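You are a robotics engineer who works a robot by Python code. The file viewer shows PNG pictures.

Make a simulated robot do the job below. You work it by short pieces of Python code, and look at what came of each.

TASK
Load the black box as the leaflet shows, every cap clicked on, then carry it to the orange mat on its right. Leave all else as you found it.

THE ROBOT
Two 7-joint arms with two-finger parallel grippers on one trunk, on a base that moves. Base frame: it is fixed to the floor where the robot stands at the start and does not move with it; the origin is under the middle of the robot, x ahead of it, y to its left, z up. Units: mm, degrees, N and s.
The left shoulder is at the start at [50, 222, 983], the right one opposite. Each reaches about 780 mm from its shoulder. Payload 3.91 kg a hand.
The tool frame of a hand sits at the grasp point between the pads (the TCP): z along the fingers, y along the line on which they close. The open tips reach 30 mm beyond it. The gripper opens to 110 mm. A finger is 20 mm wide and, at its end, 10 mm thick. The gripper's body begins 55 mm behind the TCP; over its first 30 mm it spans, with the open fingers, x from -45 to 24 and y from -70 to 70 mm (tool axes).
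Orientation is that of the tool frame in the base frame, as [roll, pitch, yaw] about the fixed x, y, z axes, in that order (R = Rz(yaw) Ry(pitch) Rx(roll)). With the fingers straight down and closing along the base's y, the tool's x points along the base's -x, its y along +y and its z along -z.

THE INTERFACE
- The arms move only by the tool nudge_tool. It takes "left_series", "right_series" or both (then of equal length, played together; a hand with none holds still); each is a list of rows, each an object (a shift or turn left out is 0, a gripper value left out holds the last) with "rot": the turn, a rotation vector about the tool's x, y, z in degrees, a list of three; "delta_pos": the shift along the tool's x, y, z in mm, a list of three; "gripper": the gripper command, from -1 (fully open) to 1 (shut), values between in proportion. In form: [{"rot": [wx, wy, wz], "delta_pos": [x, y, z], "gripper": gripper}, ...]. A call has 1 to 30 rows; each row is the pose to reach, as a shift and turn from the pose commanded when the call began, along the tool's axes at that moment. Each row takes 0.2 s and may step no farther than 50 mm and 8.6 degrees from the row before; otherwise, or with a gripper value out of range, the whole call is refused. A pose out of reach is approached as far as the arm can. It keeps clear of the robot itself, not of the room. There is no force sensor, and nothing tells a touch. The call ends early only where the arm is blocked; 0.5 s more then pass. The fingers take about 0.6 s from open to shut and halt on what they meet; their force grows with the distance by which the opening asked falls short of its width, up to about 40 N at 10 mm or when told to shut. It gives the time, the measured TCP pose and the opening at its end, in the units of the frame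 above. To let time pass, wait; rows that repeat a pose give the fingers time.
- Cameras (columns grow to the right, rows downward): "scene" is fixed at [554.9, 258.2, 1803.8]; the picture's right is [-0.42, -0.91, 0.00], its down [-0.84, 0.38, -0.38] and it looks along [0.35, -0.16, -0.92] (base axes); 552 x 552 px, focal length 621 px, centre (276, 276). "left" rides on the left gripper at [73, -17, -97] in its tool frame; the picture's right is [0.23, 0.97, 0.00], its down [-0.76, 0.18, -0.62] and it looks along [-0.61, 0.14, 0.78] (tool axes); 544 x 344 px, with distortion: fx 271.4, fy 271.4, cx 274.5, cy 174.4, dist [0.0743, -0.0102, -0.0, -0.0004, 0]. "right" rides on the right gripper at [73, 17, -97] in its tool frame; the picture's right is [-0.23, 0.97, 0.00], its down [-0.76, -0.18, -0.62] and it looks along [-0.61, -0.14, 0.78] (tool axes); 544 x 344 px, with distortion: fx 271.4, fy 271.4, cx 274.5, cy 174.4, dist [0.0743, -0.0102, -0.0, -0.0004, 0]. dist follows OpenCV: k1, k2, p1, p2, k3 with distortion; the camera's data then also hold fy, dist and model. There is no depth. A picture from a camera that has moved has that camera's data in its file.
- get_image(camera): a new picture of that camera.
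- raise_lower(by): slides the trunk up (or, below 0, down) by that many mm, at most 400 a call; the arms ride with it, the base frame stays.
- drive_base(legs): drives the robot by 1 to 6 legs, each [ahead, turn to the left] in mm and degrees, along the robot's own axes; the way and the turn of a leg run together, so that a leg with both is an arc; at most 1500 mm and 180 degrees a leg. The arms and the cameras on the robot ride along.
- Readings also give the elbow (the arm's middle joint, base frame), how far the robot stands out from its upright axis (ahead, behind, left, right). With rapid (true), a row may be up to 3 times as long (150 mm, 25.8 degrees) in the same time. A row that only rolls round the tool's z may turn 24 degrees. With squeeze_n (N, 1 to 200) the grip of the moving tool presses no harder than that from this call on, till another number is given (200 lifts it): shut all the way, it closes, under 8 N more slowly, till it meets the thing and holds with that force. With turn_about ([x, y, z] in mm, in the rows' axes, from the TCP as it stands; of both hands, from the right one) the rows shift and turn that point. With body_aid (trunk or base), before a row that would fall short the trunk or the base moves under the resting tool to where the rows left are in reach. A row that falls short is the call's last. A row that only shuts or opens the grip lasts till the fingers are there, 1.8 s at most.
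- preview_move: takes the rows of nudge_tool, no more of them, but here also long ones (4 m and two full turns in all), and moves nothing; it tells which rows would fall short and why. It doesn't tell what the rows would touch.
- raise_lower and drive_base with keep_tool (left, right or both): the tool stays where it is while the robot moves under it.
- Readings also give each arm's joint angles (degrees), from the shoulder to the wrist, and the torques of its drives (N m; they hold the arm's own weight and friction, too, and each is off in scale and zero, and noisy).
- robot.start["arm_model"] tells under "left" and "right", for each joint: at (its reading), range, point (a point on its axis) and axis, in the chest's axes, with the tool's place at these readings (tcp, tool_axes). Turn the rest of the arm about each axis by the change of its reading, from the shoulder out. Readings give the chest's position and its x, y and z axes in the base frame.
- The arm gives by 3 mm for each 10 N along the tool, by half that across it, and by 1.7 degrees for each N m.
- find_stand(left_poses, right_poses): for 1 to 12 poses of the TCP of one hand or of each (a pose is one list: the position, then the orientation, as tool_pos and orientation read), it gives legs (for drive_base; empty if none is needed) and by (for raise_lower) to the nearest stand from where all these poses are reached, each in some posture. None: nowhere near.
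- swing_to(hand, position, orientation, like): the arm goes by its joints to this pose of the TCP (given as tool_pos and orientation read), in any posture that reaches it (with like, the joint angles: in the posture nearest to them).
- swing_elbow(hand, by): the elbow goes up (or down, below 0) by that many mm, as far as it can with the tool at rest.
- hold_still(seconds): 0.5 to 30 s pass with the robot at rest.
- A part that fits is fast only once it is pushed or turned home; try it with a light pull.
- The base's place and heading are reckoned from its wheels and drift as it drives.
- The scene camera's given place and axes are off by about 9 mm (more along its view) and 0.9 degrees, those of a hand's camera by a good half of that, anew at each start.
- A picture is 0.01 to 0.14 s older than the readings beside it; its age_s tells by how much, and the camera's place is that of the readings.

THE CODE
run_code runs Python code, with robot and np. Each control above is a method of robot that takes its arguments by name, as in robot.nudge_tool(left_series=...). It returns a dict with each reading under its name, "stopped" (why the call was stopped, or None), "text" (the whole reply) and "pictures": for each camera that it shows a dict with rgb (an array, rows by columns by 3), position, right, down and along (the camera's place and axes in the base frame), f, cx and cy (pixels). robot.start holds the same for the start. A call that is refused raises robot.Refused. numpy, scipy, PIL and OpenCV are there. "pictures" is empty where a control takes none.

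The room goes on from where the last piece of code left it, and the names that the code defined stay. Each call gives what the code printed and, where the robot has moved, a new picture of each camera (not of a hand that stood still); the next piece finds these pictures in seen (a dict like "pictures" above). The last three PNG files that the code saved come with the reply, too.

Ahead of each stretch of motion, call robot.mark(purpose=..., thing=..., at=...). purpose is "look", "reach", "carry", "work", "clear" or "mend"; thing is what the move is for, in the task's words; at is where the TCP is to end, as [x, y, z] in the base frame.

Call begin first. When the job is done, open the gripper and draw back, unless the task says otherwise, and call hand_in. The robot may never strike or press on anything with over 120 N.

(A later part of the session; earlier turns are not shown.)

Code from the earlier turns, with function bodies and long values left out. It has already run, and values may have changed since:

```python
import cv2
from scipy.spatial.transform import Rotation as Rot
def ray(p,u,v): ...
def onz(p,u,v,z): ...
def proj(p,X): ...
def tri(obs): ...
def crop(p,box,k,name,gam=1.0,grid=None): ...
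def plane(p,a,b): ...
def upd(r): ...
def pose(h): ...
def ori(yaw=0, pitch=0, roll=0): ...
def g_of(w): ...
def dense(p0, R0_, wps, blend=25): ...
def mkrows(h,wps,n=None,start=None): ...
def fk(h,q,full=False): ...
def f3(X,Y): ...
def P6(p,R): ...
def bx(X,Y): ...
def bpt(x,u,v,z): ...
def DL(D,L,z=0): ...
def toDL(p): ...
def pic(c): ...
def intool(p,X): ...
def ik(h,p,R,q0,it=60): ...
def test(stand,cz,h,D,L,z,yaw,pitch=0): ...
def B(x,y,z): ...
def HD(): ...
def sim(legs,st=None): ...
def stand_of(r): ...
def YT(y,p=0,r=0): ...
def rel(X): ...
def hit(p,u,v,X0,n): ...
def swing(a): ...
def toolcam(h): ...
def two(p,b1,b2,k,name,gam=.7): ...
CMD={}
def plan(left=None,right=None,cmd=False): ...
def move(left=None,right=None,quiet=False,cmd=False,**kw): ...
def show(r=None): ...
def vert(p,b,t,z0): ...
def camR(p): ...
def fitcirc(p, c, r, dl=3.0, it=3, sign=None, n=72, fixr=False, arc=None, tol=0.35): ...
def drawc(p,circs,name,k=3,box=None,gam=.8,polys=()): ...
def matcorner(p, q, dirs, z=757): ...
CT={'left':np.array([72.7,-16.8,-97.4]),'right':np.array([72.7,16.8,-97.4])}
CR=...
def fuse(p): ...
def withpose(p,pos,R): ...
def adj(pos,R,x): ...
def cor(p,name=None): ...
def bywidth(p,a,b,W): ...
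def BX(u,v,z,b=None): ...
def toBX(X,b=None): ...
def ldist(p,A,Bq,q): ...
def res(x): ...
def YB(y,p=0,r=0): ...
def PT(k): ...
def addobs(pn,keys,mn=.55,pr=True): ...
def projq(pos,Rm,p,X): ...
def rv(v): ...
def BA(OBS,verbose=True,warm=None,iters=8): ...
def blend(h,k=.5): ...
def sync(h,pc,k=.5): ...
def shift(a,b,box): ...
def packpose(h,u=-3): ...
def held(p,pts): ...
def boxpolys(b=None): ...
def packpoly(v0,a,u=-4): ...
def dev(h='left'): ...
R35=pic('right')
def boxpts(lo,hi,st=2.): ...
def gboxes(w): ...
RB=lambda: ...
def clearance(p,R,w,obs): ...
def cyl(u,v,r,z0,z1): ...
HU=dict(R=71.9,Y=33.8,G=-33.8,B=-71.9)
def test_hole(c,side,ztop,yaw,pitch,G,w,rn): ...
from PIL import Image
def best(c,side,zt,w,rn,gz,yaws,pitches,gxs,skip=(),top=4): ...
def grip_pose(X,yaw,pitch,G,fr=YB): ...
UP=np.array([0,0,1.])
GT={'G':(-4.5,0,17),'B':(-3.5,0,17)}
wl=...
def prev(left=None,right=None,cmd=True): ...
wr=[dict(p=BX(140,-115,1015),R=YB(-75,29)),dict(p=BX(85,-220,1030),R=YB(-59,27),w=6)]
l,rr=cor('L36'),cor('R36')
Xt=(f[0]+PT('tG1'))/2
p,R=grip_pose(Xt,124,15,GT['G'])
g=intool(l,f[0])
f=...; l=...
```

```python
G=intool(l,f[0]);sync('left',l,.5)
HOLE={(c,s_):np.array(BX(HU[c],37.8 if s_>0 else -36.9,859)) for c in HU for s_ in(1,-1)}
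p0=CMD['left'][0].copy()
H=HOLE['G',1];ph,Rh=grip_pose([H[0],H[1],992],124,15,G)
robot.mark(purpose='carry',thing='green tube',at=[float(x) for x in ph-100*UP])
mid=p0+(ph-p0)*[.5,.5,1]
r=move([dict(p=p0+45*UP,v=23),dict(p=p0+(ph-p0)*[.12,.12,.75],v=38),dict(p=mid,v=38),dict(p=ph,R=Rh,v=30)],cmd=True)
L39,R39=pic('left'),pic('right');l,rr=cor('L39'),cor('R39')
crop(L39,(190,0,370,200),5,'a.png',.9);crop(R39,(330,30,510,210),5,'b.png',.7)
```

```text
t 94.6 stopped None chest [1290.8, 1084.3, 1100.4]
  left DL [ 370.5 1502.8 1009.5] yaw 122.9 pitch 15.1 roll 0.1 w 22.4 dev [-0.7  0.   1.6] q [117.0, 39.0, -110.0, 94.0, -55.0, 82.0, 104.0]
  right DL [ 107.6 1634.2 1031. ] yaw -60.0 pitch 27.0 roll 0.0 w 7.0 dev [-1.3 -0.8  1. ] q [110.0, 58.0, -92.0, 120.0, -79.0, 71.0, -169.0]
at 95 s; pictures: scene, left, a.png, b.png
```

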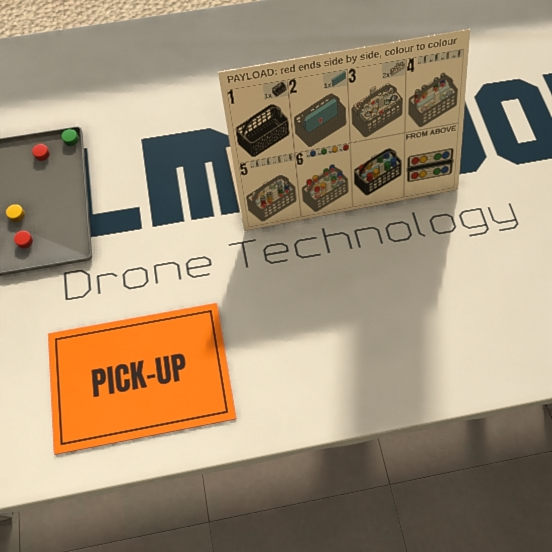

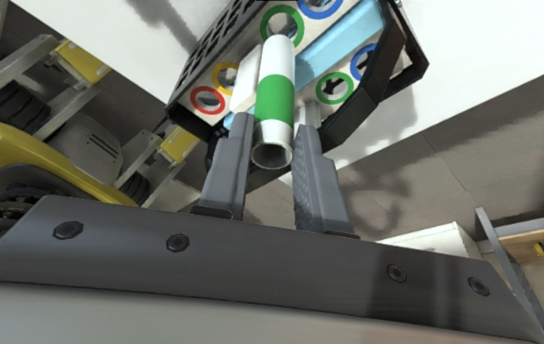

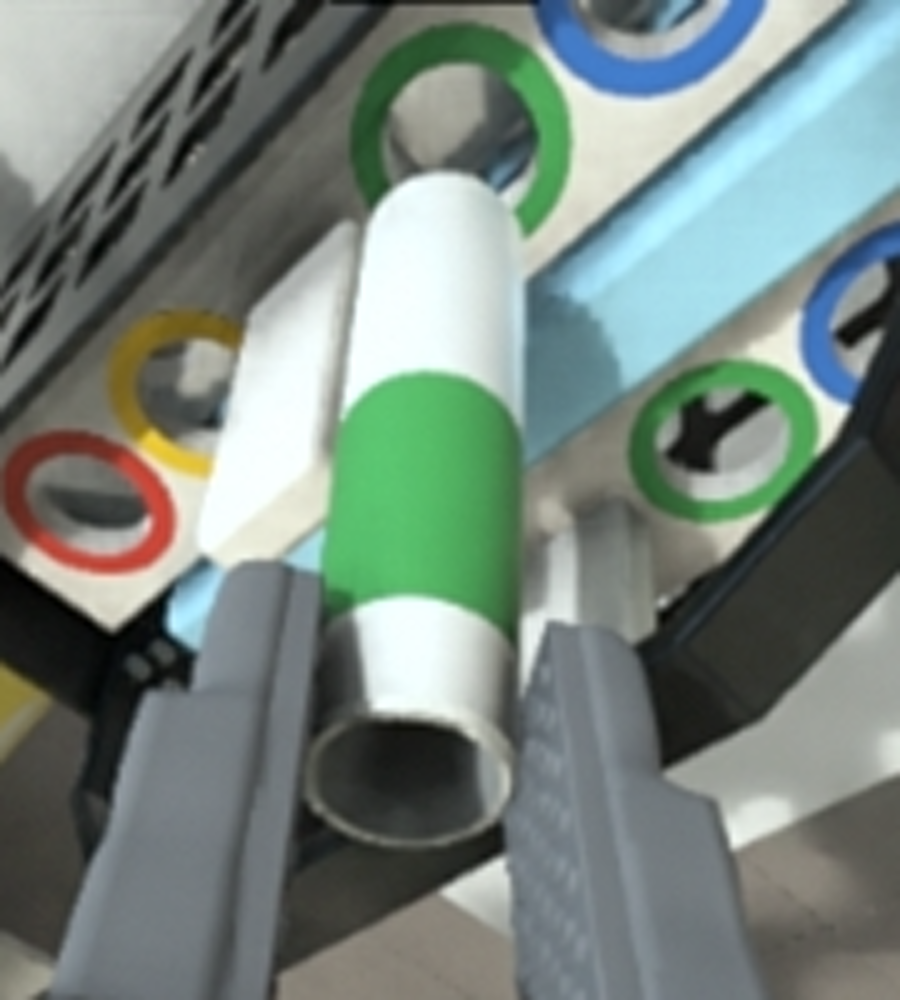

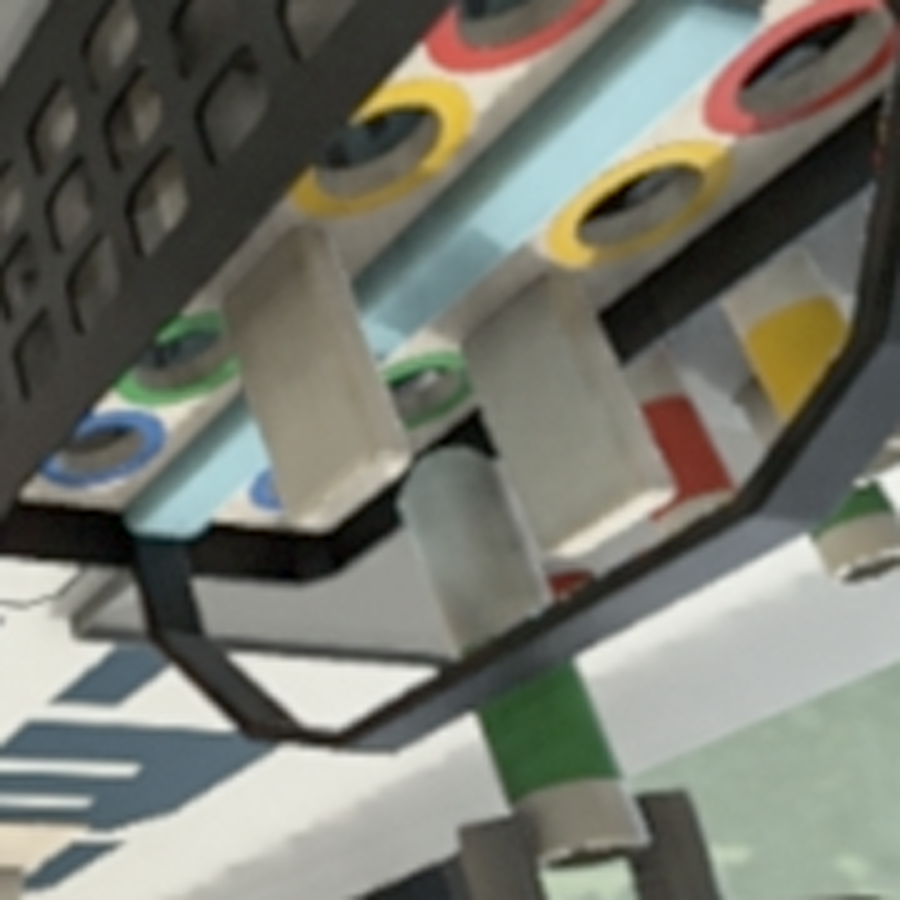

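```python
from scipy.optimize import least_squares
from scipy.ndimage import map_coordinates,gaussian_filter1d
def unit(v): v=np.array(v,float);return v/np.linalg.norm(v,axis=-1,keepdims=True)
def box_hit(o,X,P,Rm,lo,hi):
    a=(o-P)@Rm;b=(X-P)@Rm;d=b-a;d=np.where(np.abs(d)<1e-9,1e-9,d)
    t0=(np.array(lo)-a)/d;t1=(np.array(hi)-a)/d;tn=np.minimum(t0,t1).max(1);tf=np.maximum(t0,t1).min(1)
    return (tn<tf)&(tn<1-1.5/np.linalg.norm(d,axis=1))&(tf>0)
def cyl_hit(o,X,A,Bp,r):
    ax=unit(Bp-A);Ln=np.linalg.norm(Bp-A);d=X-o;a=o-A
    az=a@ax;dz=d@ax;ap=a-az*ax;dp=d-dz[:,None]*ax
    qa=(dp**2).sum(1);qb=dp@ap;qc=ap@ap-r*r;ds=qb*qb-qa*qc;ok=ds>0;s=np.sqrt(np.maximum(ds,0))
    t0,t1=(-qb-s)/qa,(-qb+s)/qa;u0,u1=(0-az)/dz,(Ln-az)/dz
    tn=np.maximum(t0,np.minimum(u0,u1));tf=np.minimum(t1,np.maximum(u0,u1))
    return ok&(tn<tf)&(tn<1-2/np.linalg.norm(d,axis=1))&(tf>0)
def scene_boxes(hands,m=1.0):
    P=np.array(BX(0,0,0));Rm=np.stack([np.array(BX(1,0,0))-P,np.array(BX(0,1,0))-P,UP],1);o=[]
    for lo,hi in [((-14,31.5,859),(14,43.5,918)),((-14,-43,859),(14,-31,918)),((-97,-12,760),(97,12,866)),((-108,63.5,755),(108,66.2,873)),((-108,-66.2,755),(108,-63.5,873)),((105,-66,755),(108,66,873)),((-108,-66,755),(-105,66,873))]:
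        o.append((P,Rm,np.array(lo)-m,np.array(hi)+m))
    Hh=[(-104,850),(-103,899),(-78,945),(-51,962),(51,962),(78,945),(103,899),(104,850)]
    for (u0,z0),(u1,z1) in zip(Hh,Hh[1:]):
        A,Bp=np.array(BX(u0,0,z0)),np.array(BX(u1,0,z1));e=unit(Bp-A);o.append((A,np.stack([e,Rm[:,1],np.cross(Rm[:,1],e)*np.sign(np.cross(Rm[:,1],e)@(np.array(BX(0,0,850))-A))],1),(-1-m,-10-m,-m),(np.linalg.norm(Bp-A)+1+m,10+m,6+m)))
    for p in hands:
        for lo,hi in gboxes(p['w'])[:7]: o.append((p['tp'],p['tR'].as_matrix(),np.array(lo)-m*.5,np.array(hi)+m*.5))
    return o
def frame(ax):
    a=unit(np.cross(ax,[0,1,0]));return a,np.cross(ax,a)
def circ(c,ax,r,n=60):
    a,b=frame(ax);th=np.linspace(0,2*np.pi,n,endpoint=False);E=np.outer(np.cos(th),a)+np.outer(np.sin(th),b)
    return c+r*E,E
def sil(o,A,ax,r,ss):
    d=o-A;d=d-(d@ax)*ax;D=np.linalg.norm(d);e=d/D;f=np.cross(ax,e);ca=r/D;sa=np.sqrt(1-ca*ca)
    E=np.vstack([np.tile(ca*e+s_*sa*f,(len(ss),1)) for s_ in(1,-1)])
    return A+np.outer(np.tile(ss,2),ax)+r*E,E
TB=dict(L=108.,r=11.5,b1=14.,b2=50.,ri=10.1)
def tube_edges(o,T,ax,tb):
    # ax points from the top to the bottom; returns list of (points, tangents, own visibility, kind)
    out=[]
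    X,E=sil(o,T,ax,tb['r'],np.linspace(3,tb['L']-3,36));out.append((X,np.tile(ax,(len(X),1)),np.ones(len(X),bool),'sil'))
    for s_,kind in((tb['b1'],'band'),(tb['b2'],'band'),(tb['L'],'bot')):
        X,E=circ(T+s_*ax,ax,tb['r']);out.append((X,np.cross(ax,E),(unit(o-X)*E).sum(1)>(.12 if kind=='band' else .05),kind))
    X,E=circ(T,ax,(tb['r']+tb['ri'])/2*0+tb['ri']);out.append((X,np.cross(ax,E),(unit(o-X)*E).sum(1)>.1,'mouth'))
    X,E=circ(T,ax,tb['r']);out.append((X,np.cross(ax,E),(unit(o-X)*E).sum(1)<-.1,'top'))
    return out
RK={1:np.array([0,37.8,0,859.]),-1:np.array([0,-36.9,0,859.])}
def hole(c,s_,rk=None):
    u,v,a,z=(rk or RK)[s_];return np.array(BX(u+HU[c],v+HU[c]*np.radians(a),z))
def ring_edges(rk,ro=17.9):
    out=[]
    for s_ in(1,-1):
        for c in HU:
            X,E=circ(hole(c,s_,rk),UP,ro,48);out.append((X,np.cross(UP,E),np.ones(len(X),bool),'ring'))
    return out
def search(p,X,Tn,kind,rng_):
    uv=proj(p,X);t=unit(proj(p,X+.2*Tn)-uv);n=np.c_[-t[:,1],t[:,0]];ss=np.linspace(-rng_,rng_,int(rng_*8)+1)
    Q=uv[:,None]+n[:,None]*ss[None,:,None];im=p['rgb'].astype(float);H,W=im.shape[:2]
    v=np.stack([map_coordinates(im[...,j],[Q[...,1].ravel(),Q[...,0].ravel()],order=3,mode='nearest').reshape(len(X),-1) for j in range(3)],-1)
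    g=np.linalg.norm(gaussian_filter1d(v,1.5,axis=1,order=1,mode='nearest'),axis=2)*4
    j=(g*(1-.35*(ss/rng_)**2)).argmax(1);i=np.arange(len(X));jj=np.clip(j,1,len(ss)-2);a,b,c=g[i,jj-1],g[i,jj],g[i,jj+1]
    off=np.clip((a-c)/(2*(a-2*b+c)-1e-9),-1,1);ok=(j>1)&(j<len(ss)-2)&(b>9)&(uv[:,0]>3)&(uv[:,0]<W-4)&(uv[:,1]>4)&(uv[:,1]<H-4)
    return uv+n*(ss[jj]+off*.25)[:,None],n,ok
def camadj(p,d,C):
    Rz=Rot.from_rotvec(np.radians(d[3:]));return withpose(p,C+Rz.apply(p['position']-C)+d[:3],Rz*camR(p))
def efit(cams,x0,sg,model,occl,rngs=(4,3,2,1.5),skip=(),show_=None):
    # cams: list of pictures; x0,sg: dict of parameters and priors; model(x,i,o)->edge groups; pictures after the first get a pose correction 'c1'
    keys=list(x0);sz=[len(x0[k]) for k in keys];cut=np.cumsum([0]+sz);mu=np.concatenate([x0[k] for k in keys]).astype(float);S=np.concatenate([np.broadcast_to(sg[k],len(x0[k])) for k in keys]);z=mu.copy()
    unp=lambda z:{k:z[cut[i]:cut[i+1]] for i,k in enumerate(keys)}
    C=np.array(BX(0,0,880));cam=lambda x,i:camadj(cams[i],x['c%d'%i],C) if 'c%d'%i in x else cams[i]
    for rg in rngs:
        x=unp(z);M=[];bxs,cyls=occl(x)
        for i in range(len(cams)):
            p=cam(x,i);o=p['position'];g=model(x,i,o);X=np.vstack([e[0] for e in g]);Tn=np.vstack([e[1] for e in g]);vis=np.concatenate([e[2]&(e[3] not in skip) for e in g]);kind=np.concatenate([[e[3]]*len(e[0]) for e in g])
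            vis&=((X-o)@p['along'])>.55*np.linalg.norm(X-o,axis=1)
            for b in bxs: vis&=~box_hit(o,X,*b)
            for A,Bp,r_,own in cyls: vis&=~(cyl_hit(o,X,A,Bp,r_)&~np.isin(kind,own))
            I=np.where(vis)[0]
            m,n,ok=search(p,X[I],Tn[I],None,rg);M.append((I[ok],m[ok],n[ok],kind[I[ok]]))
        def res(z,sep=False):
            x=unp(z);out=[]
            for i,(I,m,n,k) in enumerate(M):
                p=cam(x,i);X=np.vstack([e[0] for e in model(x,i,p['position'])])[I];out.append(((proj(p,X)-m)*n).sum(1))
            return out if sep else np.concatenate(out)/.6
        for it in range(3):
            r0=res(z);J=np.stack([(res(z+1e-3*e)-r0)/1e-3 for e in np.eye(len(z))],1);w=1/(1+(r0/max(.6,rg/2.5))**2)
            Hs=J.T@(J*w[:,None])+np.diag(1/S**2);z=z-np.linalg.solve(Hs,J.T@(w*r0)+(z-mu)/S**2)
    x=unp(z);sd=unp(np.sqrt(np.diag(np.linalg.inv(Hs))));rs=res(z,True)
    st=[{str(k):(int((M[i][3]==k).sum()),round(float(np.median(np.abs(rs[i][M[i][3]==k]))),2)) for k in sorted(set(M[i][3]))} for i in range(len(cams))]
    if show_:
        ims=[]
        for i in range(len(cams)):
            p=cam(x,i);X=np.vstack([e[0] for e in model(x,i,p['position'])])[M[i][0]];uv=proj(p,X);c=proj(p,show_[0])[0]
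            x0_=int(np.clip(c[0]-80,0,544-160));y0_=int(np.clip(c[1]-90,0,344-180));k=5
            im=cv2.resize(((p['rgb'][y0_:y0_+180,x0_:x0_+160]/255.)**.8*255).astype(np.uint8),None,fx=k,fy=k,interpolation=cv2.INTER_CUBIC)
            for q,e in zip((uv-[x0_,y0_]+.5)*k-.5,rs[i]): cv2.circle(im,(int(round(q[0])),int(round(q[1]))),1,(255,0,255) if abs(e)<.7 else (255,0,0),-1)
            ims.append(im)
        Image.fromarray(np.hstack(ims)).save(show_[1])
    return x,sd,st
PLACED={}
def placed_cyls():
    return [(hole(*k),hole(*k)+UP*(v['z']-859),v['r']+.7,()) for k,v in PLACED.items()]
def fit_tube(l,rr,G,free=False,ax0=None,name='a.png',rngs=(4,3,2,1.5)):
    T0=l['tp']+l['tR'].apply(G);a0=-UP if ax0 is None else l['tR'].apply(ax0)
    x0=dict(T=T0,t=a0[:2]*57.3,A=RK[1].copy(),B=RK[-1].copy(),tb=np.array(list(TB.values())))
    sg=dict(T=1.0,t=2.,A=[1.5,1.5,.7,.7],B=[1.5,1.5,.7,.7],tb=[4,.3,4,4,.3] if free else .02)
    if rr is not None: x0['c1']=np.zeros(6);sg['c1']=[1.5]*3+[.15]*3
    axf=lambda x:unit([x['t'][0]/57.3,x['t'][1]/57.3,-1])
    model=lambda x,i,o:tube_edges(o,x['T'],axf(x),dict(zip(TB,x['tb'])))+ring_edges({1:x['A'],-1:x['B']})
    cams=[l]+([rr] if rr is not None else [])
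    occl=lambda x:(scene_boxes(cams),placed_cyls()+[(x['T'],x['T']+axf(x)*x['tb'][0],12.3,('sil','band','bot','mouth','top'))])
    x,sd,st=efit(cams,x0,sg,model,occl,rngs,show_=(T0-70*UP,name))
    x['ax']=axf(x);x['bot']=x['T']+x['ax']*x['tb'][0];return x,sd,st
# first guess of the lengths from the left picture
T0=l['tp']+l['tR'].apply(G);ss=np.arange(0,125,.5);e=unit((l['position']-T0)*[1,1,0]);uv=proj(l,T0+11.5*e-np.outer(ss,UP))
v=np.stack([map_coordinates(l['rgb'][...,j].astype(float),[uv[:,1],uv[:,0]],order=1) for j in range(3)],1);g=np.linalg.norm(np.gradient(v,axis=0),axis=1)
from scipy.signal import find_peaks
pk=find_peaks(g,height=4,distance=8)[0];print(ss[pk],g[pk].round())
```

```text
[ 16.5  57.5 105.  115. ] [67. 48. 49. 11.]
at 95 s; pictures: none, as the robot has not moved
```

```python
TB.update(L=105,b1=16.5,b2=57.5)
x,sd,st=fit_tube(l,rr,G,free=True)
for k in sd: print(k,x[k].round(2),sd[k].round(2))
print(st);rk={1:x['A'],-1:x['B']}
print('top',np.round(toBX(x['T']),1),'bot',np.round(toBX(x['bot']),1),'hole',np.round(toBX(hole('G',1,rk)),1),'G',intool(l,x['T']))
```

```text
T [1150.9  656.   993.8] [0.1 0.2 0.2]
t [-0.2  1.6] [0.1 0.1]
A [  0.1  38.4   0.1 859.3] [0.1 0.1 0.1 0.2]
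B [  0.1 -35.9  -0.2 859.4] [0.1 0.2 0.2 0.3]
tb [107.6  12.   14.8  56.8   9.3] [0.3 0.1 0.2 0.3 0.1]
c1 [ 0.7  0.2 -0.3 -0.1  0.1 -0. ] [0.3 0.4 0.3 0.1 0.1 0.1]
[{'band': (44, 0.09), 'bot': (25, 0.19), 'mouth': (25, 0.32), 'ring': (181, 0.14), 'sil': (57, 0.28), 'top': (19, 0.42)}, {'band': (28, 0.16), 'bot': (22, 0.28), 'mouth': (26, 0.51), 'ring': (211, 0.15), 'sil': (40, 0.32), 'top': (15, 0.11)}]
top [-34.2  38.9 993.8] bot [-31.5  37.7 886.2] hole [-33.7  38.3 859.3] G [-5.6 -0.1 17.9]
at 95 s; pictures: a.png
```

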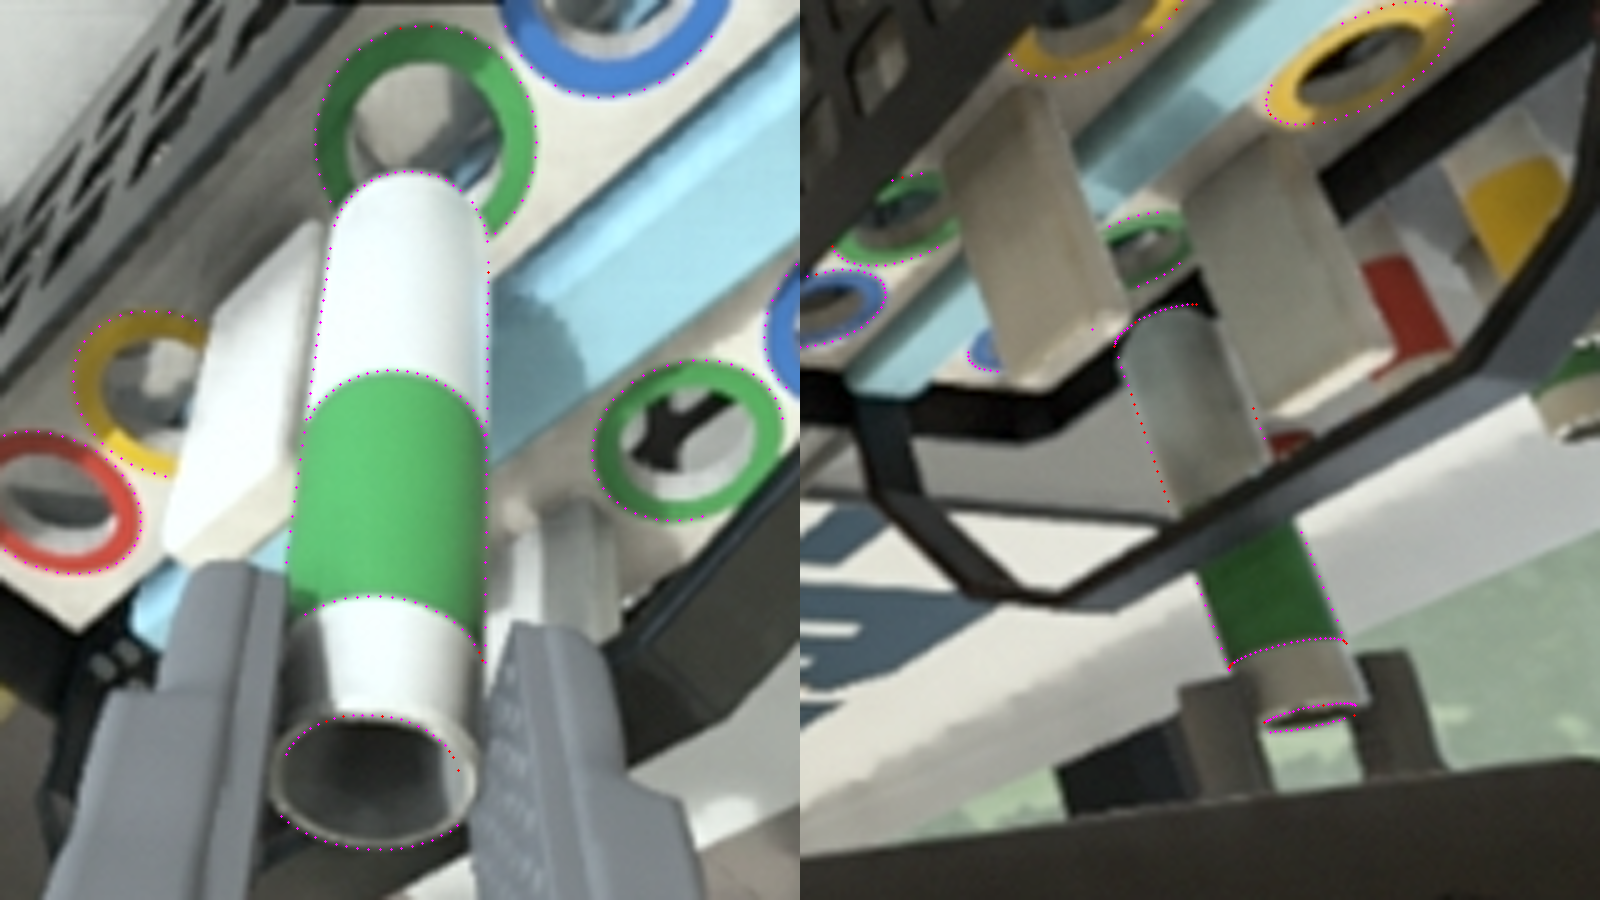

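```python
TB.update(L=107.6,r=11.95,b1=14.8,b2=56.8,ri=9.4)
def align(a,b):
    c=np.cross(a,b);s_=np.linalg.norm(c);return Rot.from_rotvec(c/max(s_,1e-12)*np.arctan2(s_,a@b))
def tube_goal(l,x,H,zbot):
    # TCP pose that stands the held tube upright with its foot over H at zbot
    Q=align(x['ax'],-UP);return np.r_[H[:2],zbot]+Q.apply(l['tp']-x['bot']),Q*l['tR']
RK={1:x['A'].copy(),-1:x['B'].copy()}
G=intool(l,x['T']);AX=l['tR'].inv().apply(x['ax'])
sync('left',l,.5);p,R=tube_goal(l,x,hole('G',1),864.5)
r=move([dict(p=p,R=R,v=12)],cmd=True)
L40,R40=pic('left'),pic('right');l,rr=cor('L40'),cor('R40')
def report(x,c,s_,l):
    rk={1:x['A'],-1:x['B']};H=hole(c,s_,rk);at=x['T']+x['ax']*(859-x['T'][2])/x['ax'][2]
    print('top',np.round(toBX(x['T']),1),'bot',np.round(toBX(x['bot']),1),'hole',np.round(toBX(H),1),'off',np.round(np.array(toBX(at))-toBX(H),1)[:2],'tilt',x['t'].round(1),'G',intool(l,x['T']).round(1),'A',x['A'].round(1),'B',x['B'].round(1));return at-H
x,sd,st=fit_tube(l,rr,G,ax0=AX);e=report(x,'G',1,l);print(st,x['c1'])
x1,_,_=fit_tube(l,None,G,ax0=AX,name='b.png');report(x1,'G',1,l)
```

```text
t 95.4 stopped None chest [1290.6, 1084.2, 1100.4]
  left DL [ 371.5 1504.8  989.6] yaw 122.9 pitch 13.4 roll 0.5 w 22.4 dev [0.8 0.7 1.4] q [116.0, 39.0, -112.0, 97.0, -58.0, 79.0, 106.0]
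  right DL [ 107.4 1634.1 1030.8] yaw -60.1 pitch 27.0 roll 0.0 w 7.0 dev [-1.5 -0.8  0.8] q [110.0, 58.0, -92.0, 120.0, -79.0, 71.0, -169.0]
top [-33.5  39.1 973.6] bot [-33.7  39.4 866. ] hole [-34.5  38.6 859.1] off [0.8 0.8] tilt [ 0.1 -0.2] G [-5.4 -0.1 17.6] A [ -0.7  38.7   0.2 859.1] B [ -0.7 -35.7  -0.2 859.4]
[{'band': (44, 0.09), 'bot': (24, 0.27), 'mouth': (24, 0.35), 'ring': (203, 0.15), 'sil': (56, 0.28), 'top': (19, 0.63)}, {'band': (52, 0.69), 'bot': (8, 0.59), 'mouth': (25, 0.36), 'ring': (212, 0.16), 'sil': (30, 0.59), 'top': (16, 0.66)}] [ 1.1  0.1  0.4 -0.   0.1  0.1]
top [-33.3  39.  973.4] bot [-33.6  39.3 865.8] hole [-34.5  38.6 859.1] off [0.9 0.7] tilt [ 0.2 -0.2] G [-5.6 -0.  17.8] A [ -0.7  38.7   0.2 859.1] B [ -0.8 -35.7  -0.4 859.5]
at 95 s; pictures: scene, left, a.png, b.png
```

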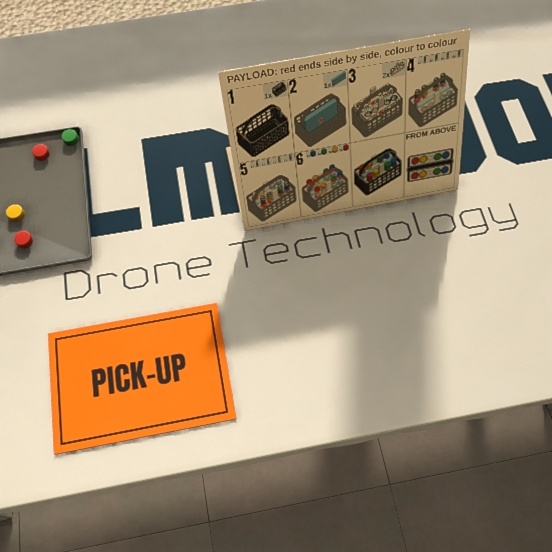

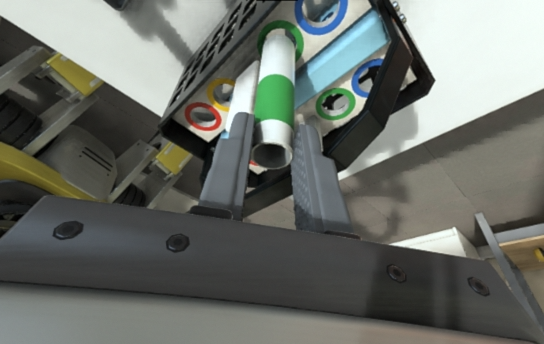

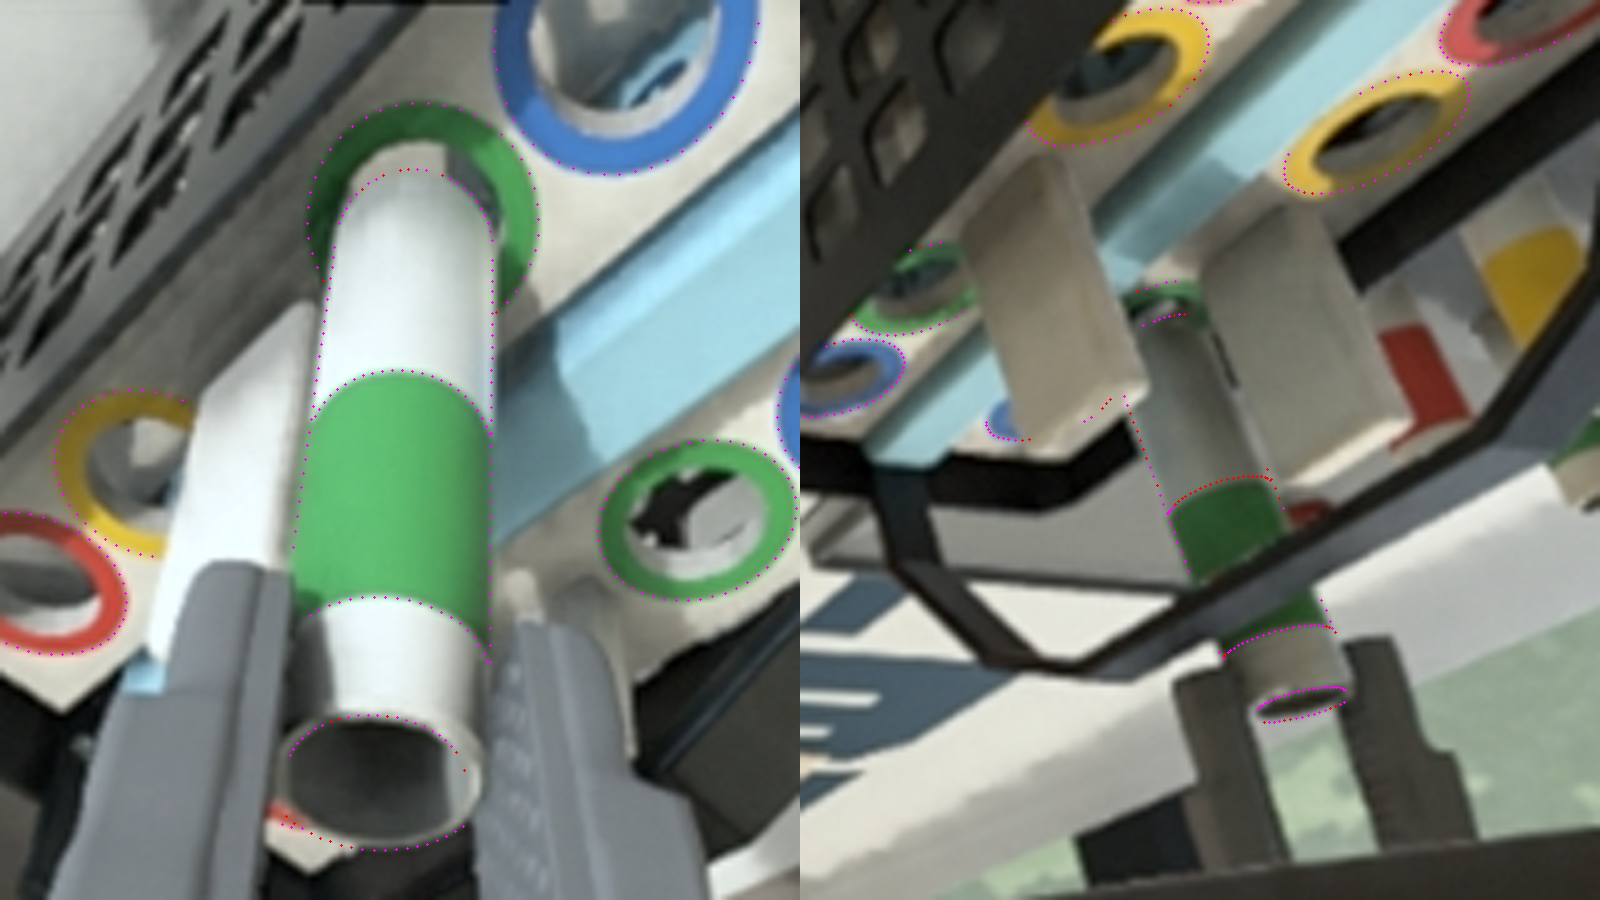

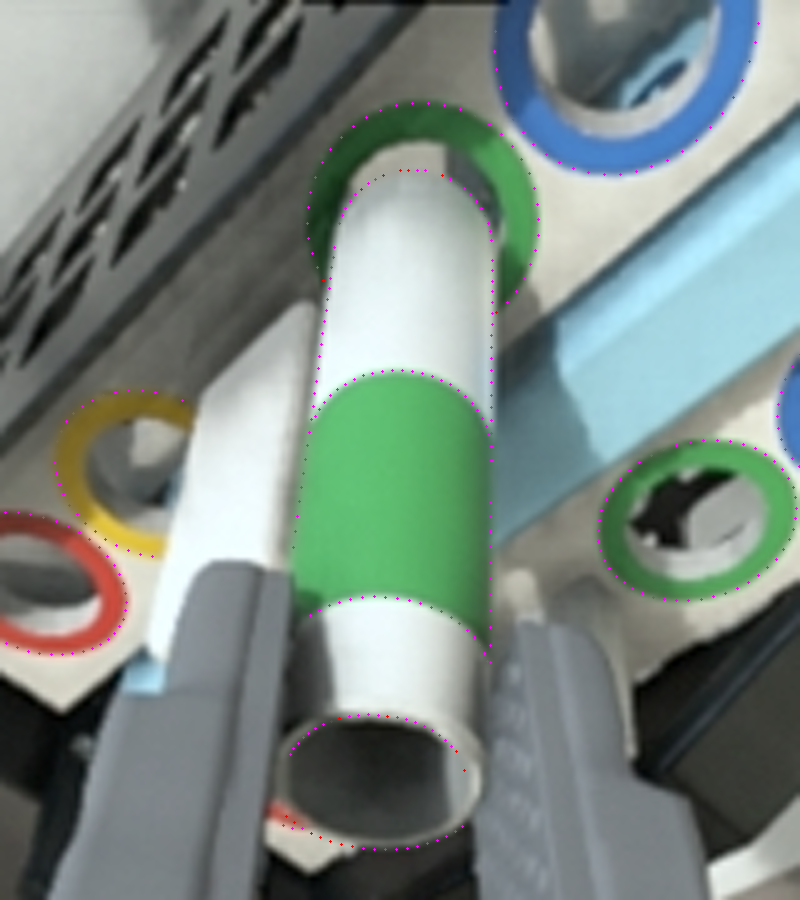

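```python
x,sd,st=fit_tube(l,rr,G,free=True,ax0=AX);e=report(x,'G',1,l);print(st,x['c1'],x['tb'],sd['tb'])
```

```text
top [-33.4  39.2 973.3] bot [-34.3  39.8 867.4] hole [-34.5  38.6 859.1] off [0.2 1.2] tilt [ 0.2 -0.6] G [-5.4 -0.2 17.8] A [ -0.7  38.7   0.1 859.1] B [ -0.7 -35.7  -0.2 859.4]
[{'band': (44, 0.22), 'bot': (24, 0.45), 'mouth': (24, 0.3), 'ring': (204, 0.15), 'sil': (57, 0.19), 'top': (18, 0.22)}, {'band': (53, 0.19), 'bot': (8, 0.93), 'mouth': (27, 0.41), 'ring': (212, 0.15), 'sil': (30, 0.66), 'top': (16, 0.54)}] [ 1.2 -0.   0.3 -0.   0.1  0.1] [105.9  12.   14.6  55.5   9.1] [0.5 0.1 0.2 0.2 0.1]
at 95 s; pictures: a.png
```

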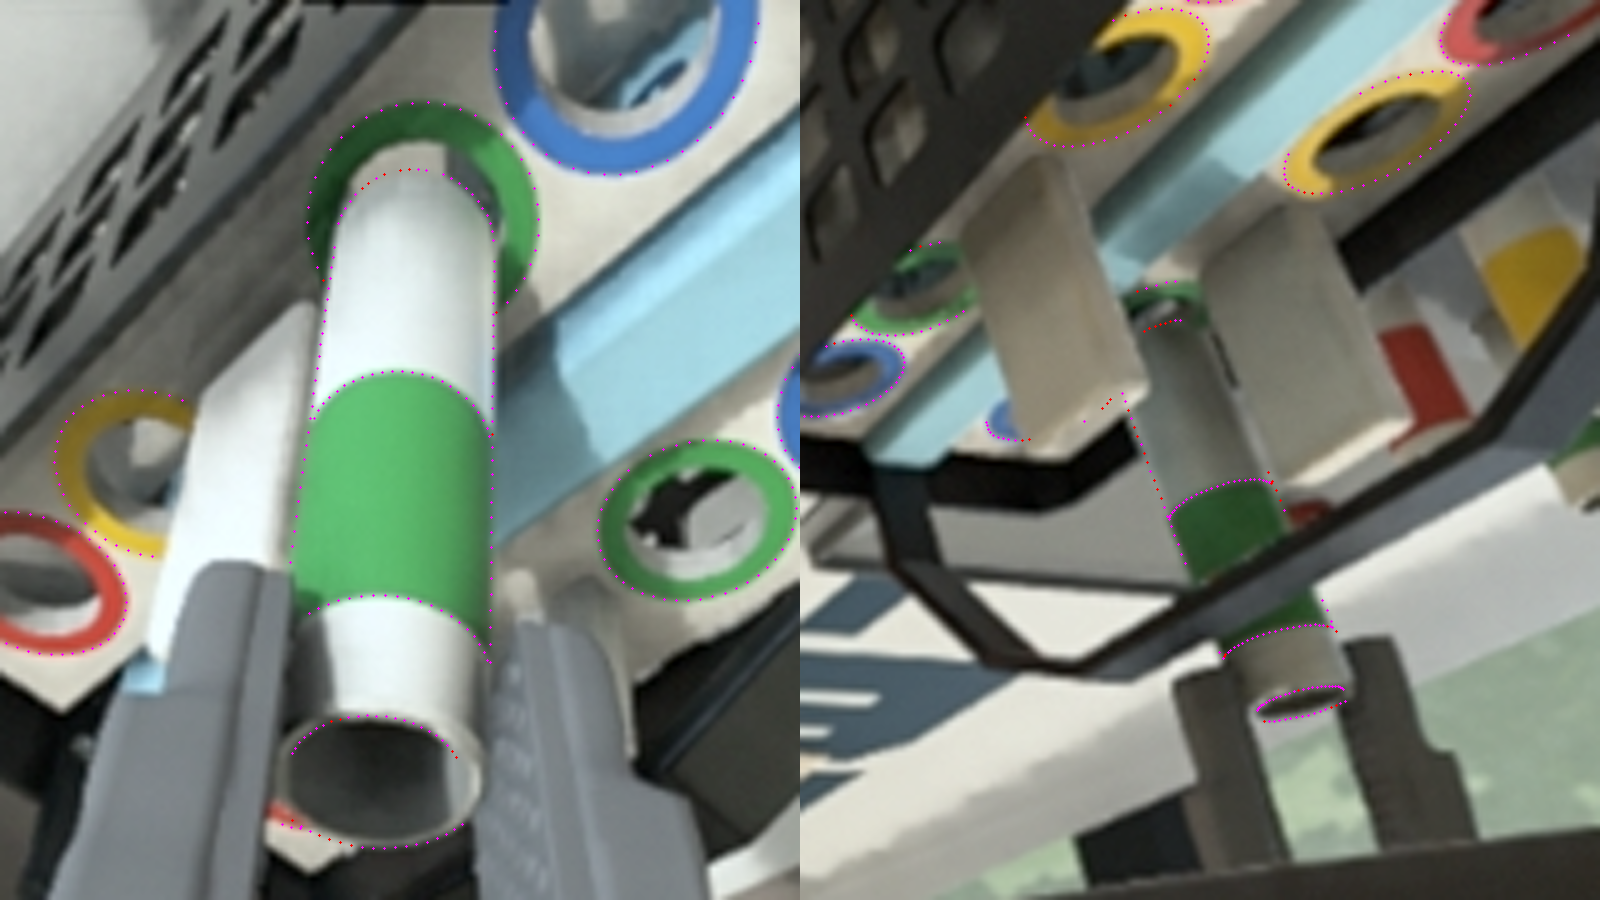

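```python
TB.update(L=107.0,r=11.95,b1=14.6,b2=55.7,ri=9.3)
x,sd,st=fit_tube(l,rr,G,ax0=AX);e=report(x,'G',1,l)
c0=CMD['left'][0].copy();e[2]=0;zb=x['bot'][2]
r=move([dict(p=c0-e-3*UP,n=1),dict(p=c0-e+(849-zb)*UP,v=7)],cmd=True)
L41,R41=pic('left'),pic('right');l,rr=cor('L41'),cor('R41')
x,sd,st=fit_tube(l,rr,G,ax0=AX,skip=('bot',)) if False else fit_tube(l,rr,G,ax0=AX);e=report(x,'G',1,l)
```

```text
top [-33.5  39.2 973.4] bot [-34.3  39.9 866.4] hole [-34.5  38.6 859.1] off [0.1 1.3] tilt [ 0.3 -0.5] G [-5.3 -0.1 17.7] A [ -0.7  38.7   0.1 859.1] B [ -0.7 -35.6  -0.2 859.4]
t 96.6 stopped None chest [1290.6, 1084.2, 1099.9]
  left DL [ 369.3 1505.5  970.7] yaw 122.9 pitch 13.4 roll 0.5 w 22.4 dev [-0.1  1.5 -0.1] q [116.0, 38.0, -114.0, 97.0, -58.0, 76.0, 105.0]
  right DL [ 107.5 1634.1 1031. ] yaw -60.1 pitch 27.0 roll 0.0 w 7.0 dev [-1.5 -0.9  1. ] q [110.0, 58.0, -92.0, 120.0, -79.0, 71.0, -169.0]
top [-32.6  37.8 955.6] bot [-33.9  38.7 848.6] hole [-33.3  39.2 858.5] off [-0.5 -0.6] tilt [ 0.3 -0.8] G [-5.1 -0.2 17.1] A [  0.5  39.3   0.1 858.5] B [  0.8 -34.9  -0.2 858.5]
at 97 s; pictures: scene, left, a.png
```

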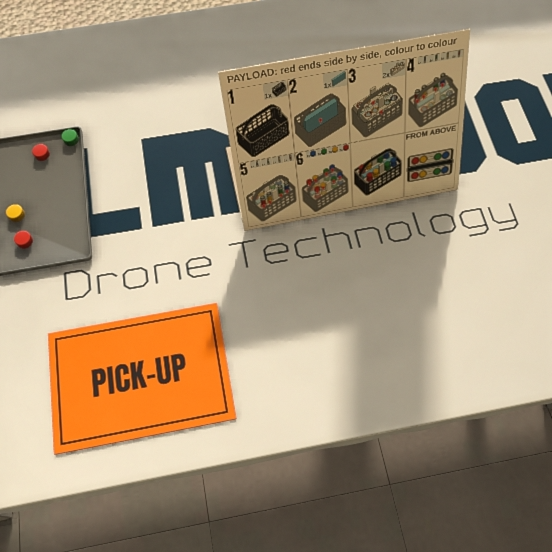

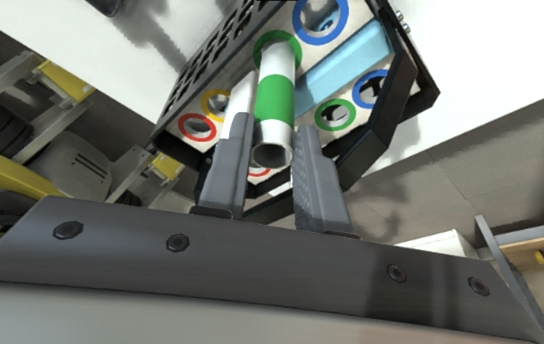

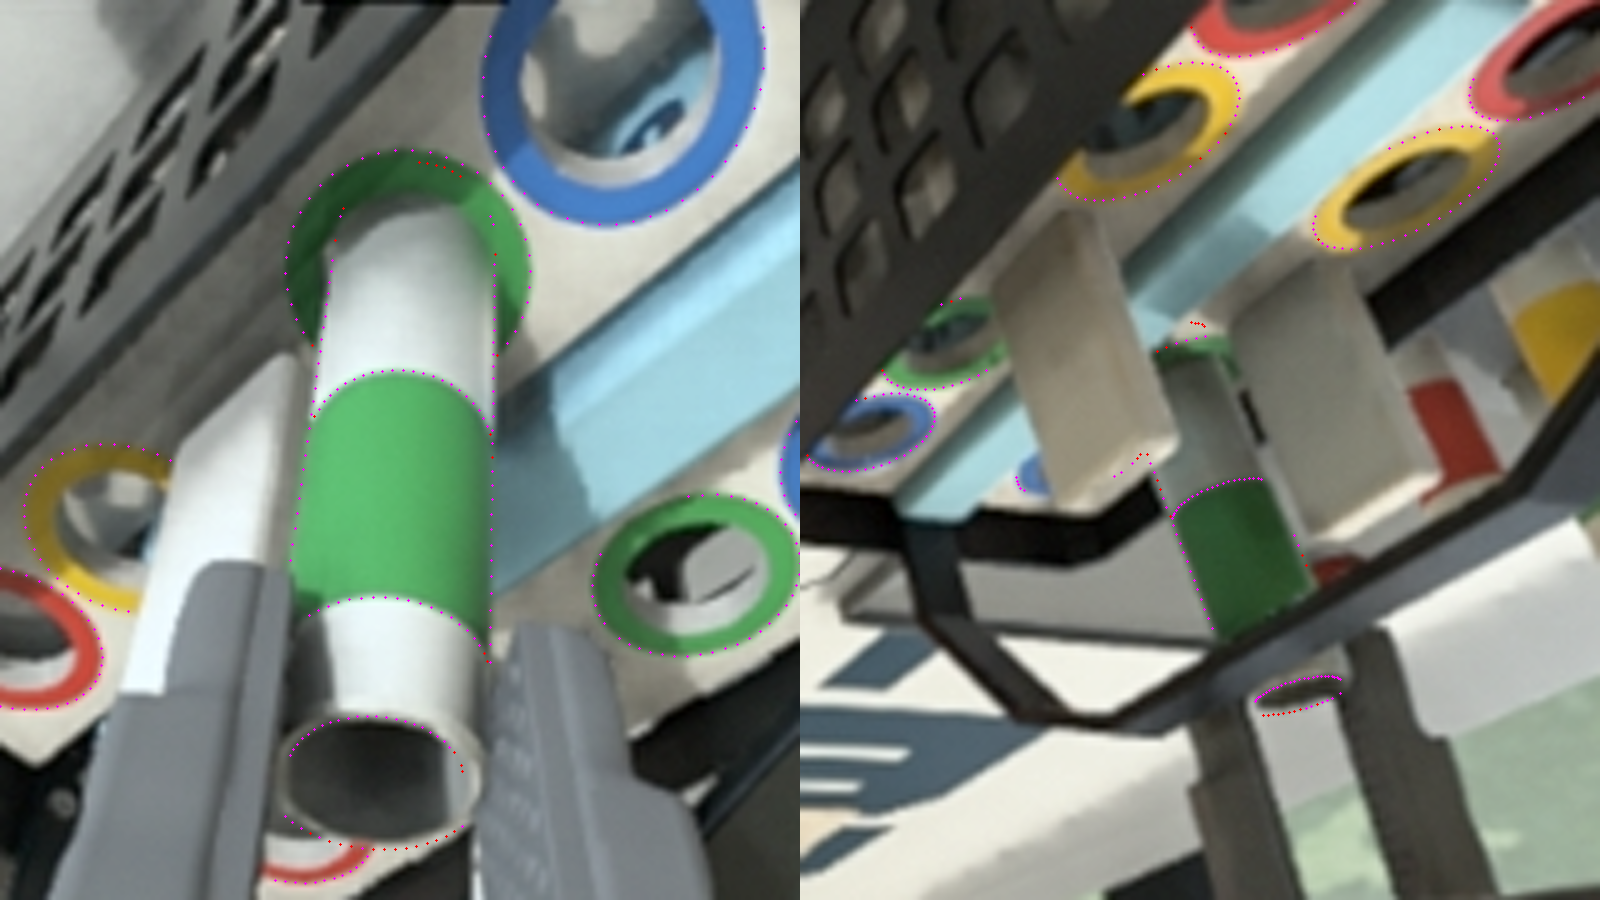

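```python
_te=tube_edges
def tube_edges(o,T,ax,tb,_te=_te):
    return [(X,Tn,v&(X[:,2]>861),k) for X,Tn,v,k in _te(o,T,ax,tb)]
x,sd,st=fit_tube(l,rr,G,ax0=AX);e=report(x,'G',1,l);e[2]=0
c0,Rc=CMD['left'];zb=x['bot'][2]
ax=unit(x['ax']*.6-UP*.4);Q=align(ax,-UP);piv=x['T']+x['ax']*(x['T'][2]-859)
dp=piv+Q.apply(l['tp']-piv)-l['tp']-e*.7
r=move([dict(p=c0+dp+(804-zb)*UP,R=Q*Rc,v=16),dict(p=c0+dp+(792-zb)*UP,v=6)],cmd=True)
L42,R42=pic('left'),pic('right');l,rr=cor('L42'),cor('R42')
x,sd,st=fit_tube(l,rr,G,ax0=AX);e=report(x,'G',1,l)
```

```text
top [-32.7  37.8 955.7] bot [-33.8  38.6 848.7] hole [-33.3  39.2 858.5] off [-0.4 -0.7] tilt [ 0.3 -0.7] G [-5.1 -0.2 17. ] A [  0.5  39.3   0.1 858.5] B [  0.8 -34.9  -0.2 858.5]
t 97.8 stopped None chest [1290.5, 1084.2, 1099.9]
  left DL [ 369.3 1501.9  913.8] yaw 123.0 pitch 13.8 roll 0.4 w 22.4 dev [-1.  -1.7 -0.3] q [109.0, 38.0, -116.0, 98.0, -63.0, 70.0, 105.0]
  right DL [ 107.3 1634.1 1030.8] yaw -60.1 pitch 27.0 roll 0.0 w 7.0 dev [-1.6 -0.8  0.8] q [110.0, 58.0, -92.0, 120.0, -79.0, 71.0, -169.0]
top [-35.3  38.3 898.6] bot [-38.3  37.7 791.7] hole [-35.2  38.5 859.1] off [-1.1 -0.5] tilt [-0.7 -1.5] G [-5.  -0.8 17.3] A [ -1.4  38.8   0.5 859.1] B [ -0.2 -36.2  -0.2 858.8]
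at 98 s; pictures: scene, left, a.png
```

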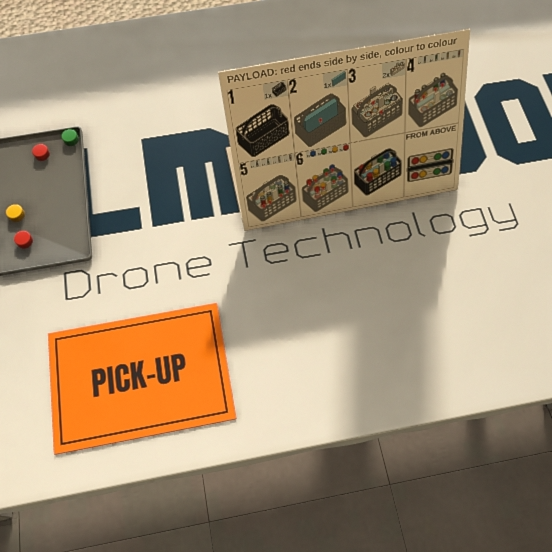

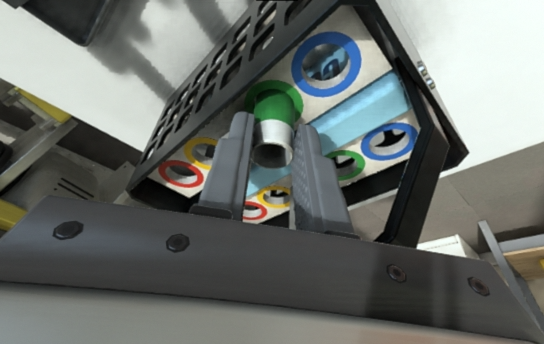

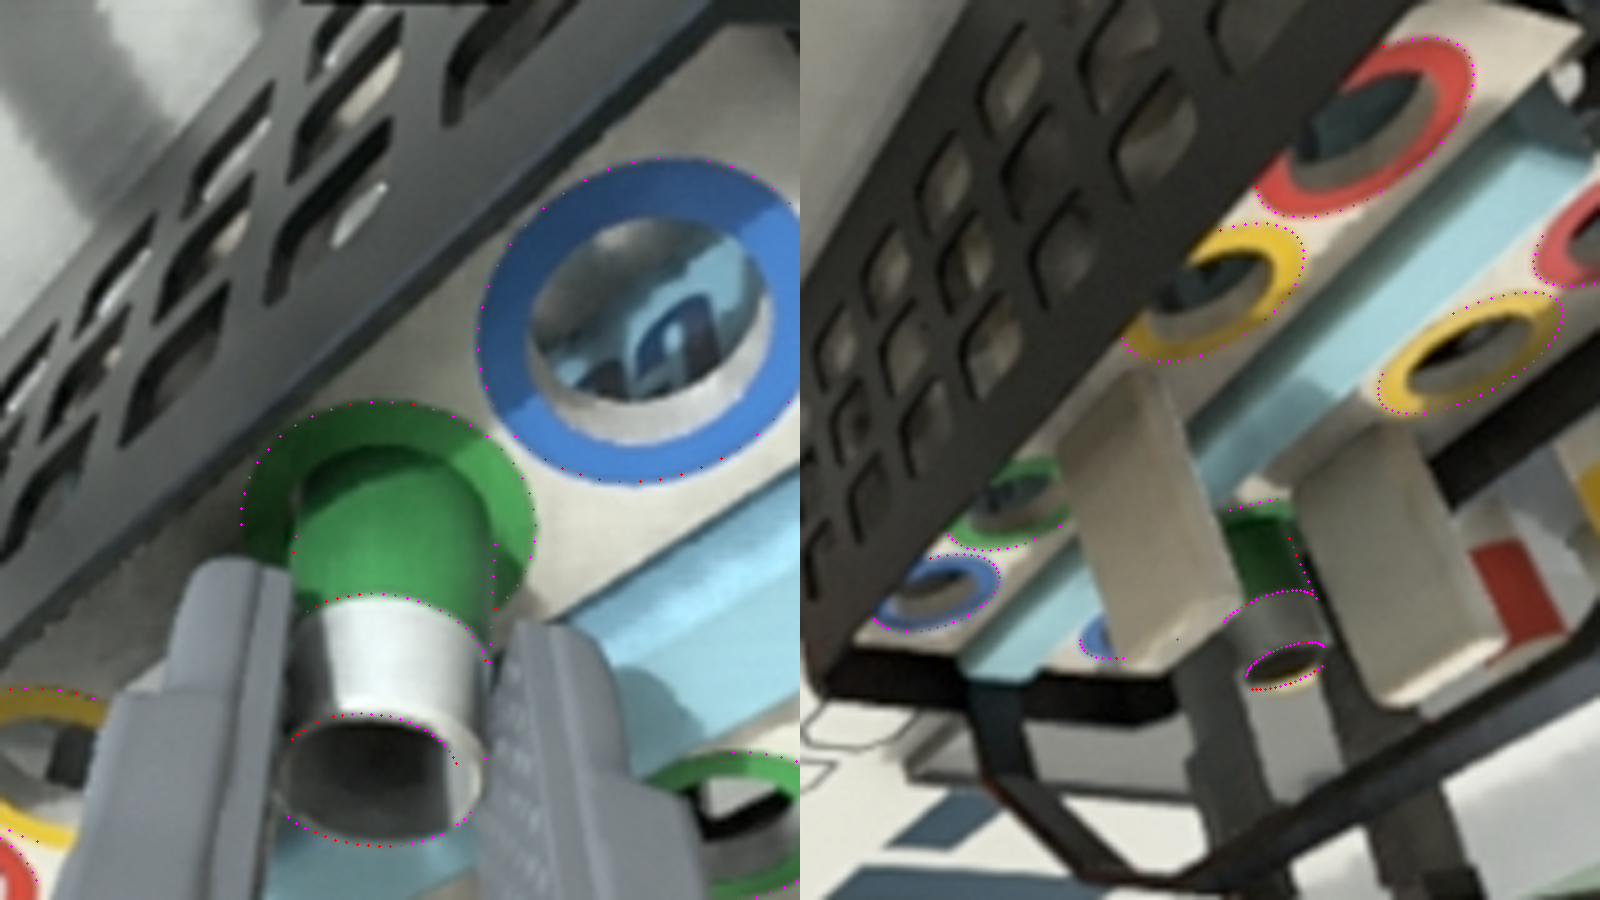

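```python
c0,Rc=CMD['left']
r=move([dict(p=c0-6*UP+(np.array(BX(.8,0,0))-BX(0,0,0)),v=6)],cmd=True)
L43=pic('left');l=cor('L43');x,sd,st=fit_tube(l,None,G,ax0=AX);e=report(x,'G',1,l)
robot.mark(purpose='clear',thing='green tube',at=[float(v) for v in CMD['left'][0]+60*UP])
r=move([dict(w=28,n=2)],cmd=True)
L44,R44=pic('left'),pic('right');l,rr=cor('L44'),cor('R44')
Image.fromarray(np.hstack([cv2.resize(L44['rgb'][20:200,190:370],None,fx=5,fy=5,interpolation=2),cv2.resize(((R44['rgb'][40:175,350:485]/255.)**.7*255).astype(np.uint8),(900,900),interpolation=2)])).save('a.png')
```

```text
t 98.4 stopped None chest [1290.9, 1084.7, 1100.1]
  left DL [ 368.3 1503.6  911.6] yaw 123.0 pitch 13.7 roll 0.4 w 22.4 dev [-2.  -0.9  3.5] q [109.0, 38.0, -116.0, 98.0, -63.0, 70.0, 105.0]
  right DL [ 107.6 1634.6 1031.2] yaw -60.0 pitch 27.1 roll 0.0 w 7.0 dev [-1.3 -0.3  1.2] q [110.0, 58.0, -92.0, 120.0, -79.0, 71.0, -169.0]
top [-33.4  36.3 894.4] bot [-37.9  38.9 787.5] hole [-34.7  37.3 858.2] off [-0.2 -0.1] tilt [ 0.7 -2.7] G [-6.1  0.1 19. ] A [ -0.9  37.5   0.4 858.2] B [ -0.3 -36.1  -0.1 858.6]
t 99.4 stopped None chest [1290.1, 1085.1, 1099.6]
  left DL [ 369.  1503.5  908.4] yaw 123.0 pitch 13.8 roll 0.3 w 28.4 dev [-1.3 -0.9  0.3] q [109.0, 38.0, -117.0, 98.0, -63.0, 69.0, 105.0]
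  right DL [ 107.4 1634.1 1031. ] yaw -60.1 pitch 27.0 roll 0.0 w 7.0 dev [-1.5 -0.8  1. ] q [110.0, 58.0, -92.0, 120.0, -79.0, 71.0, -169.0]
at 99 s; pictures: scene, left, a.png
```

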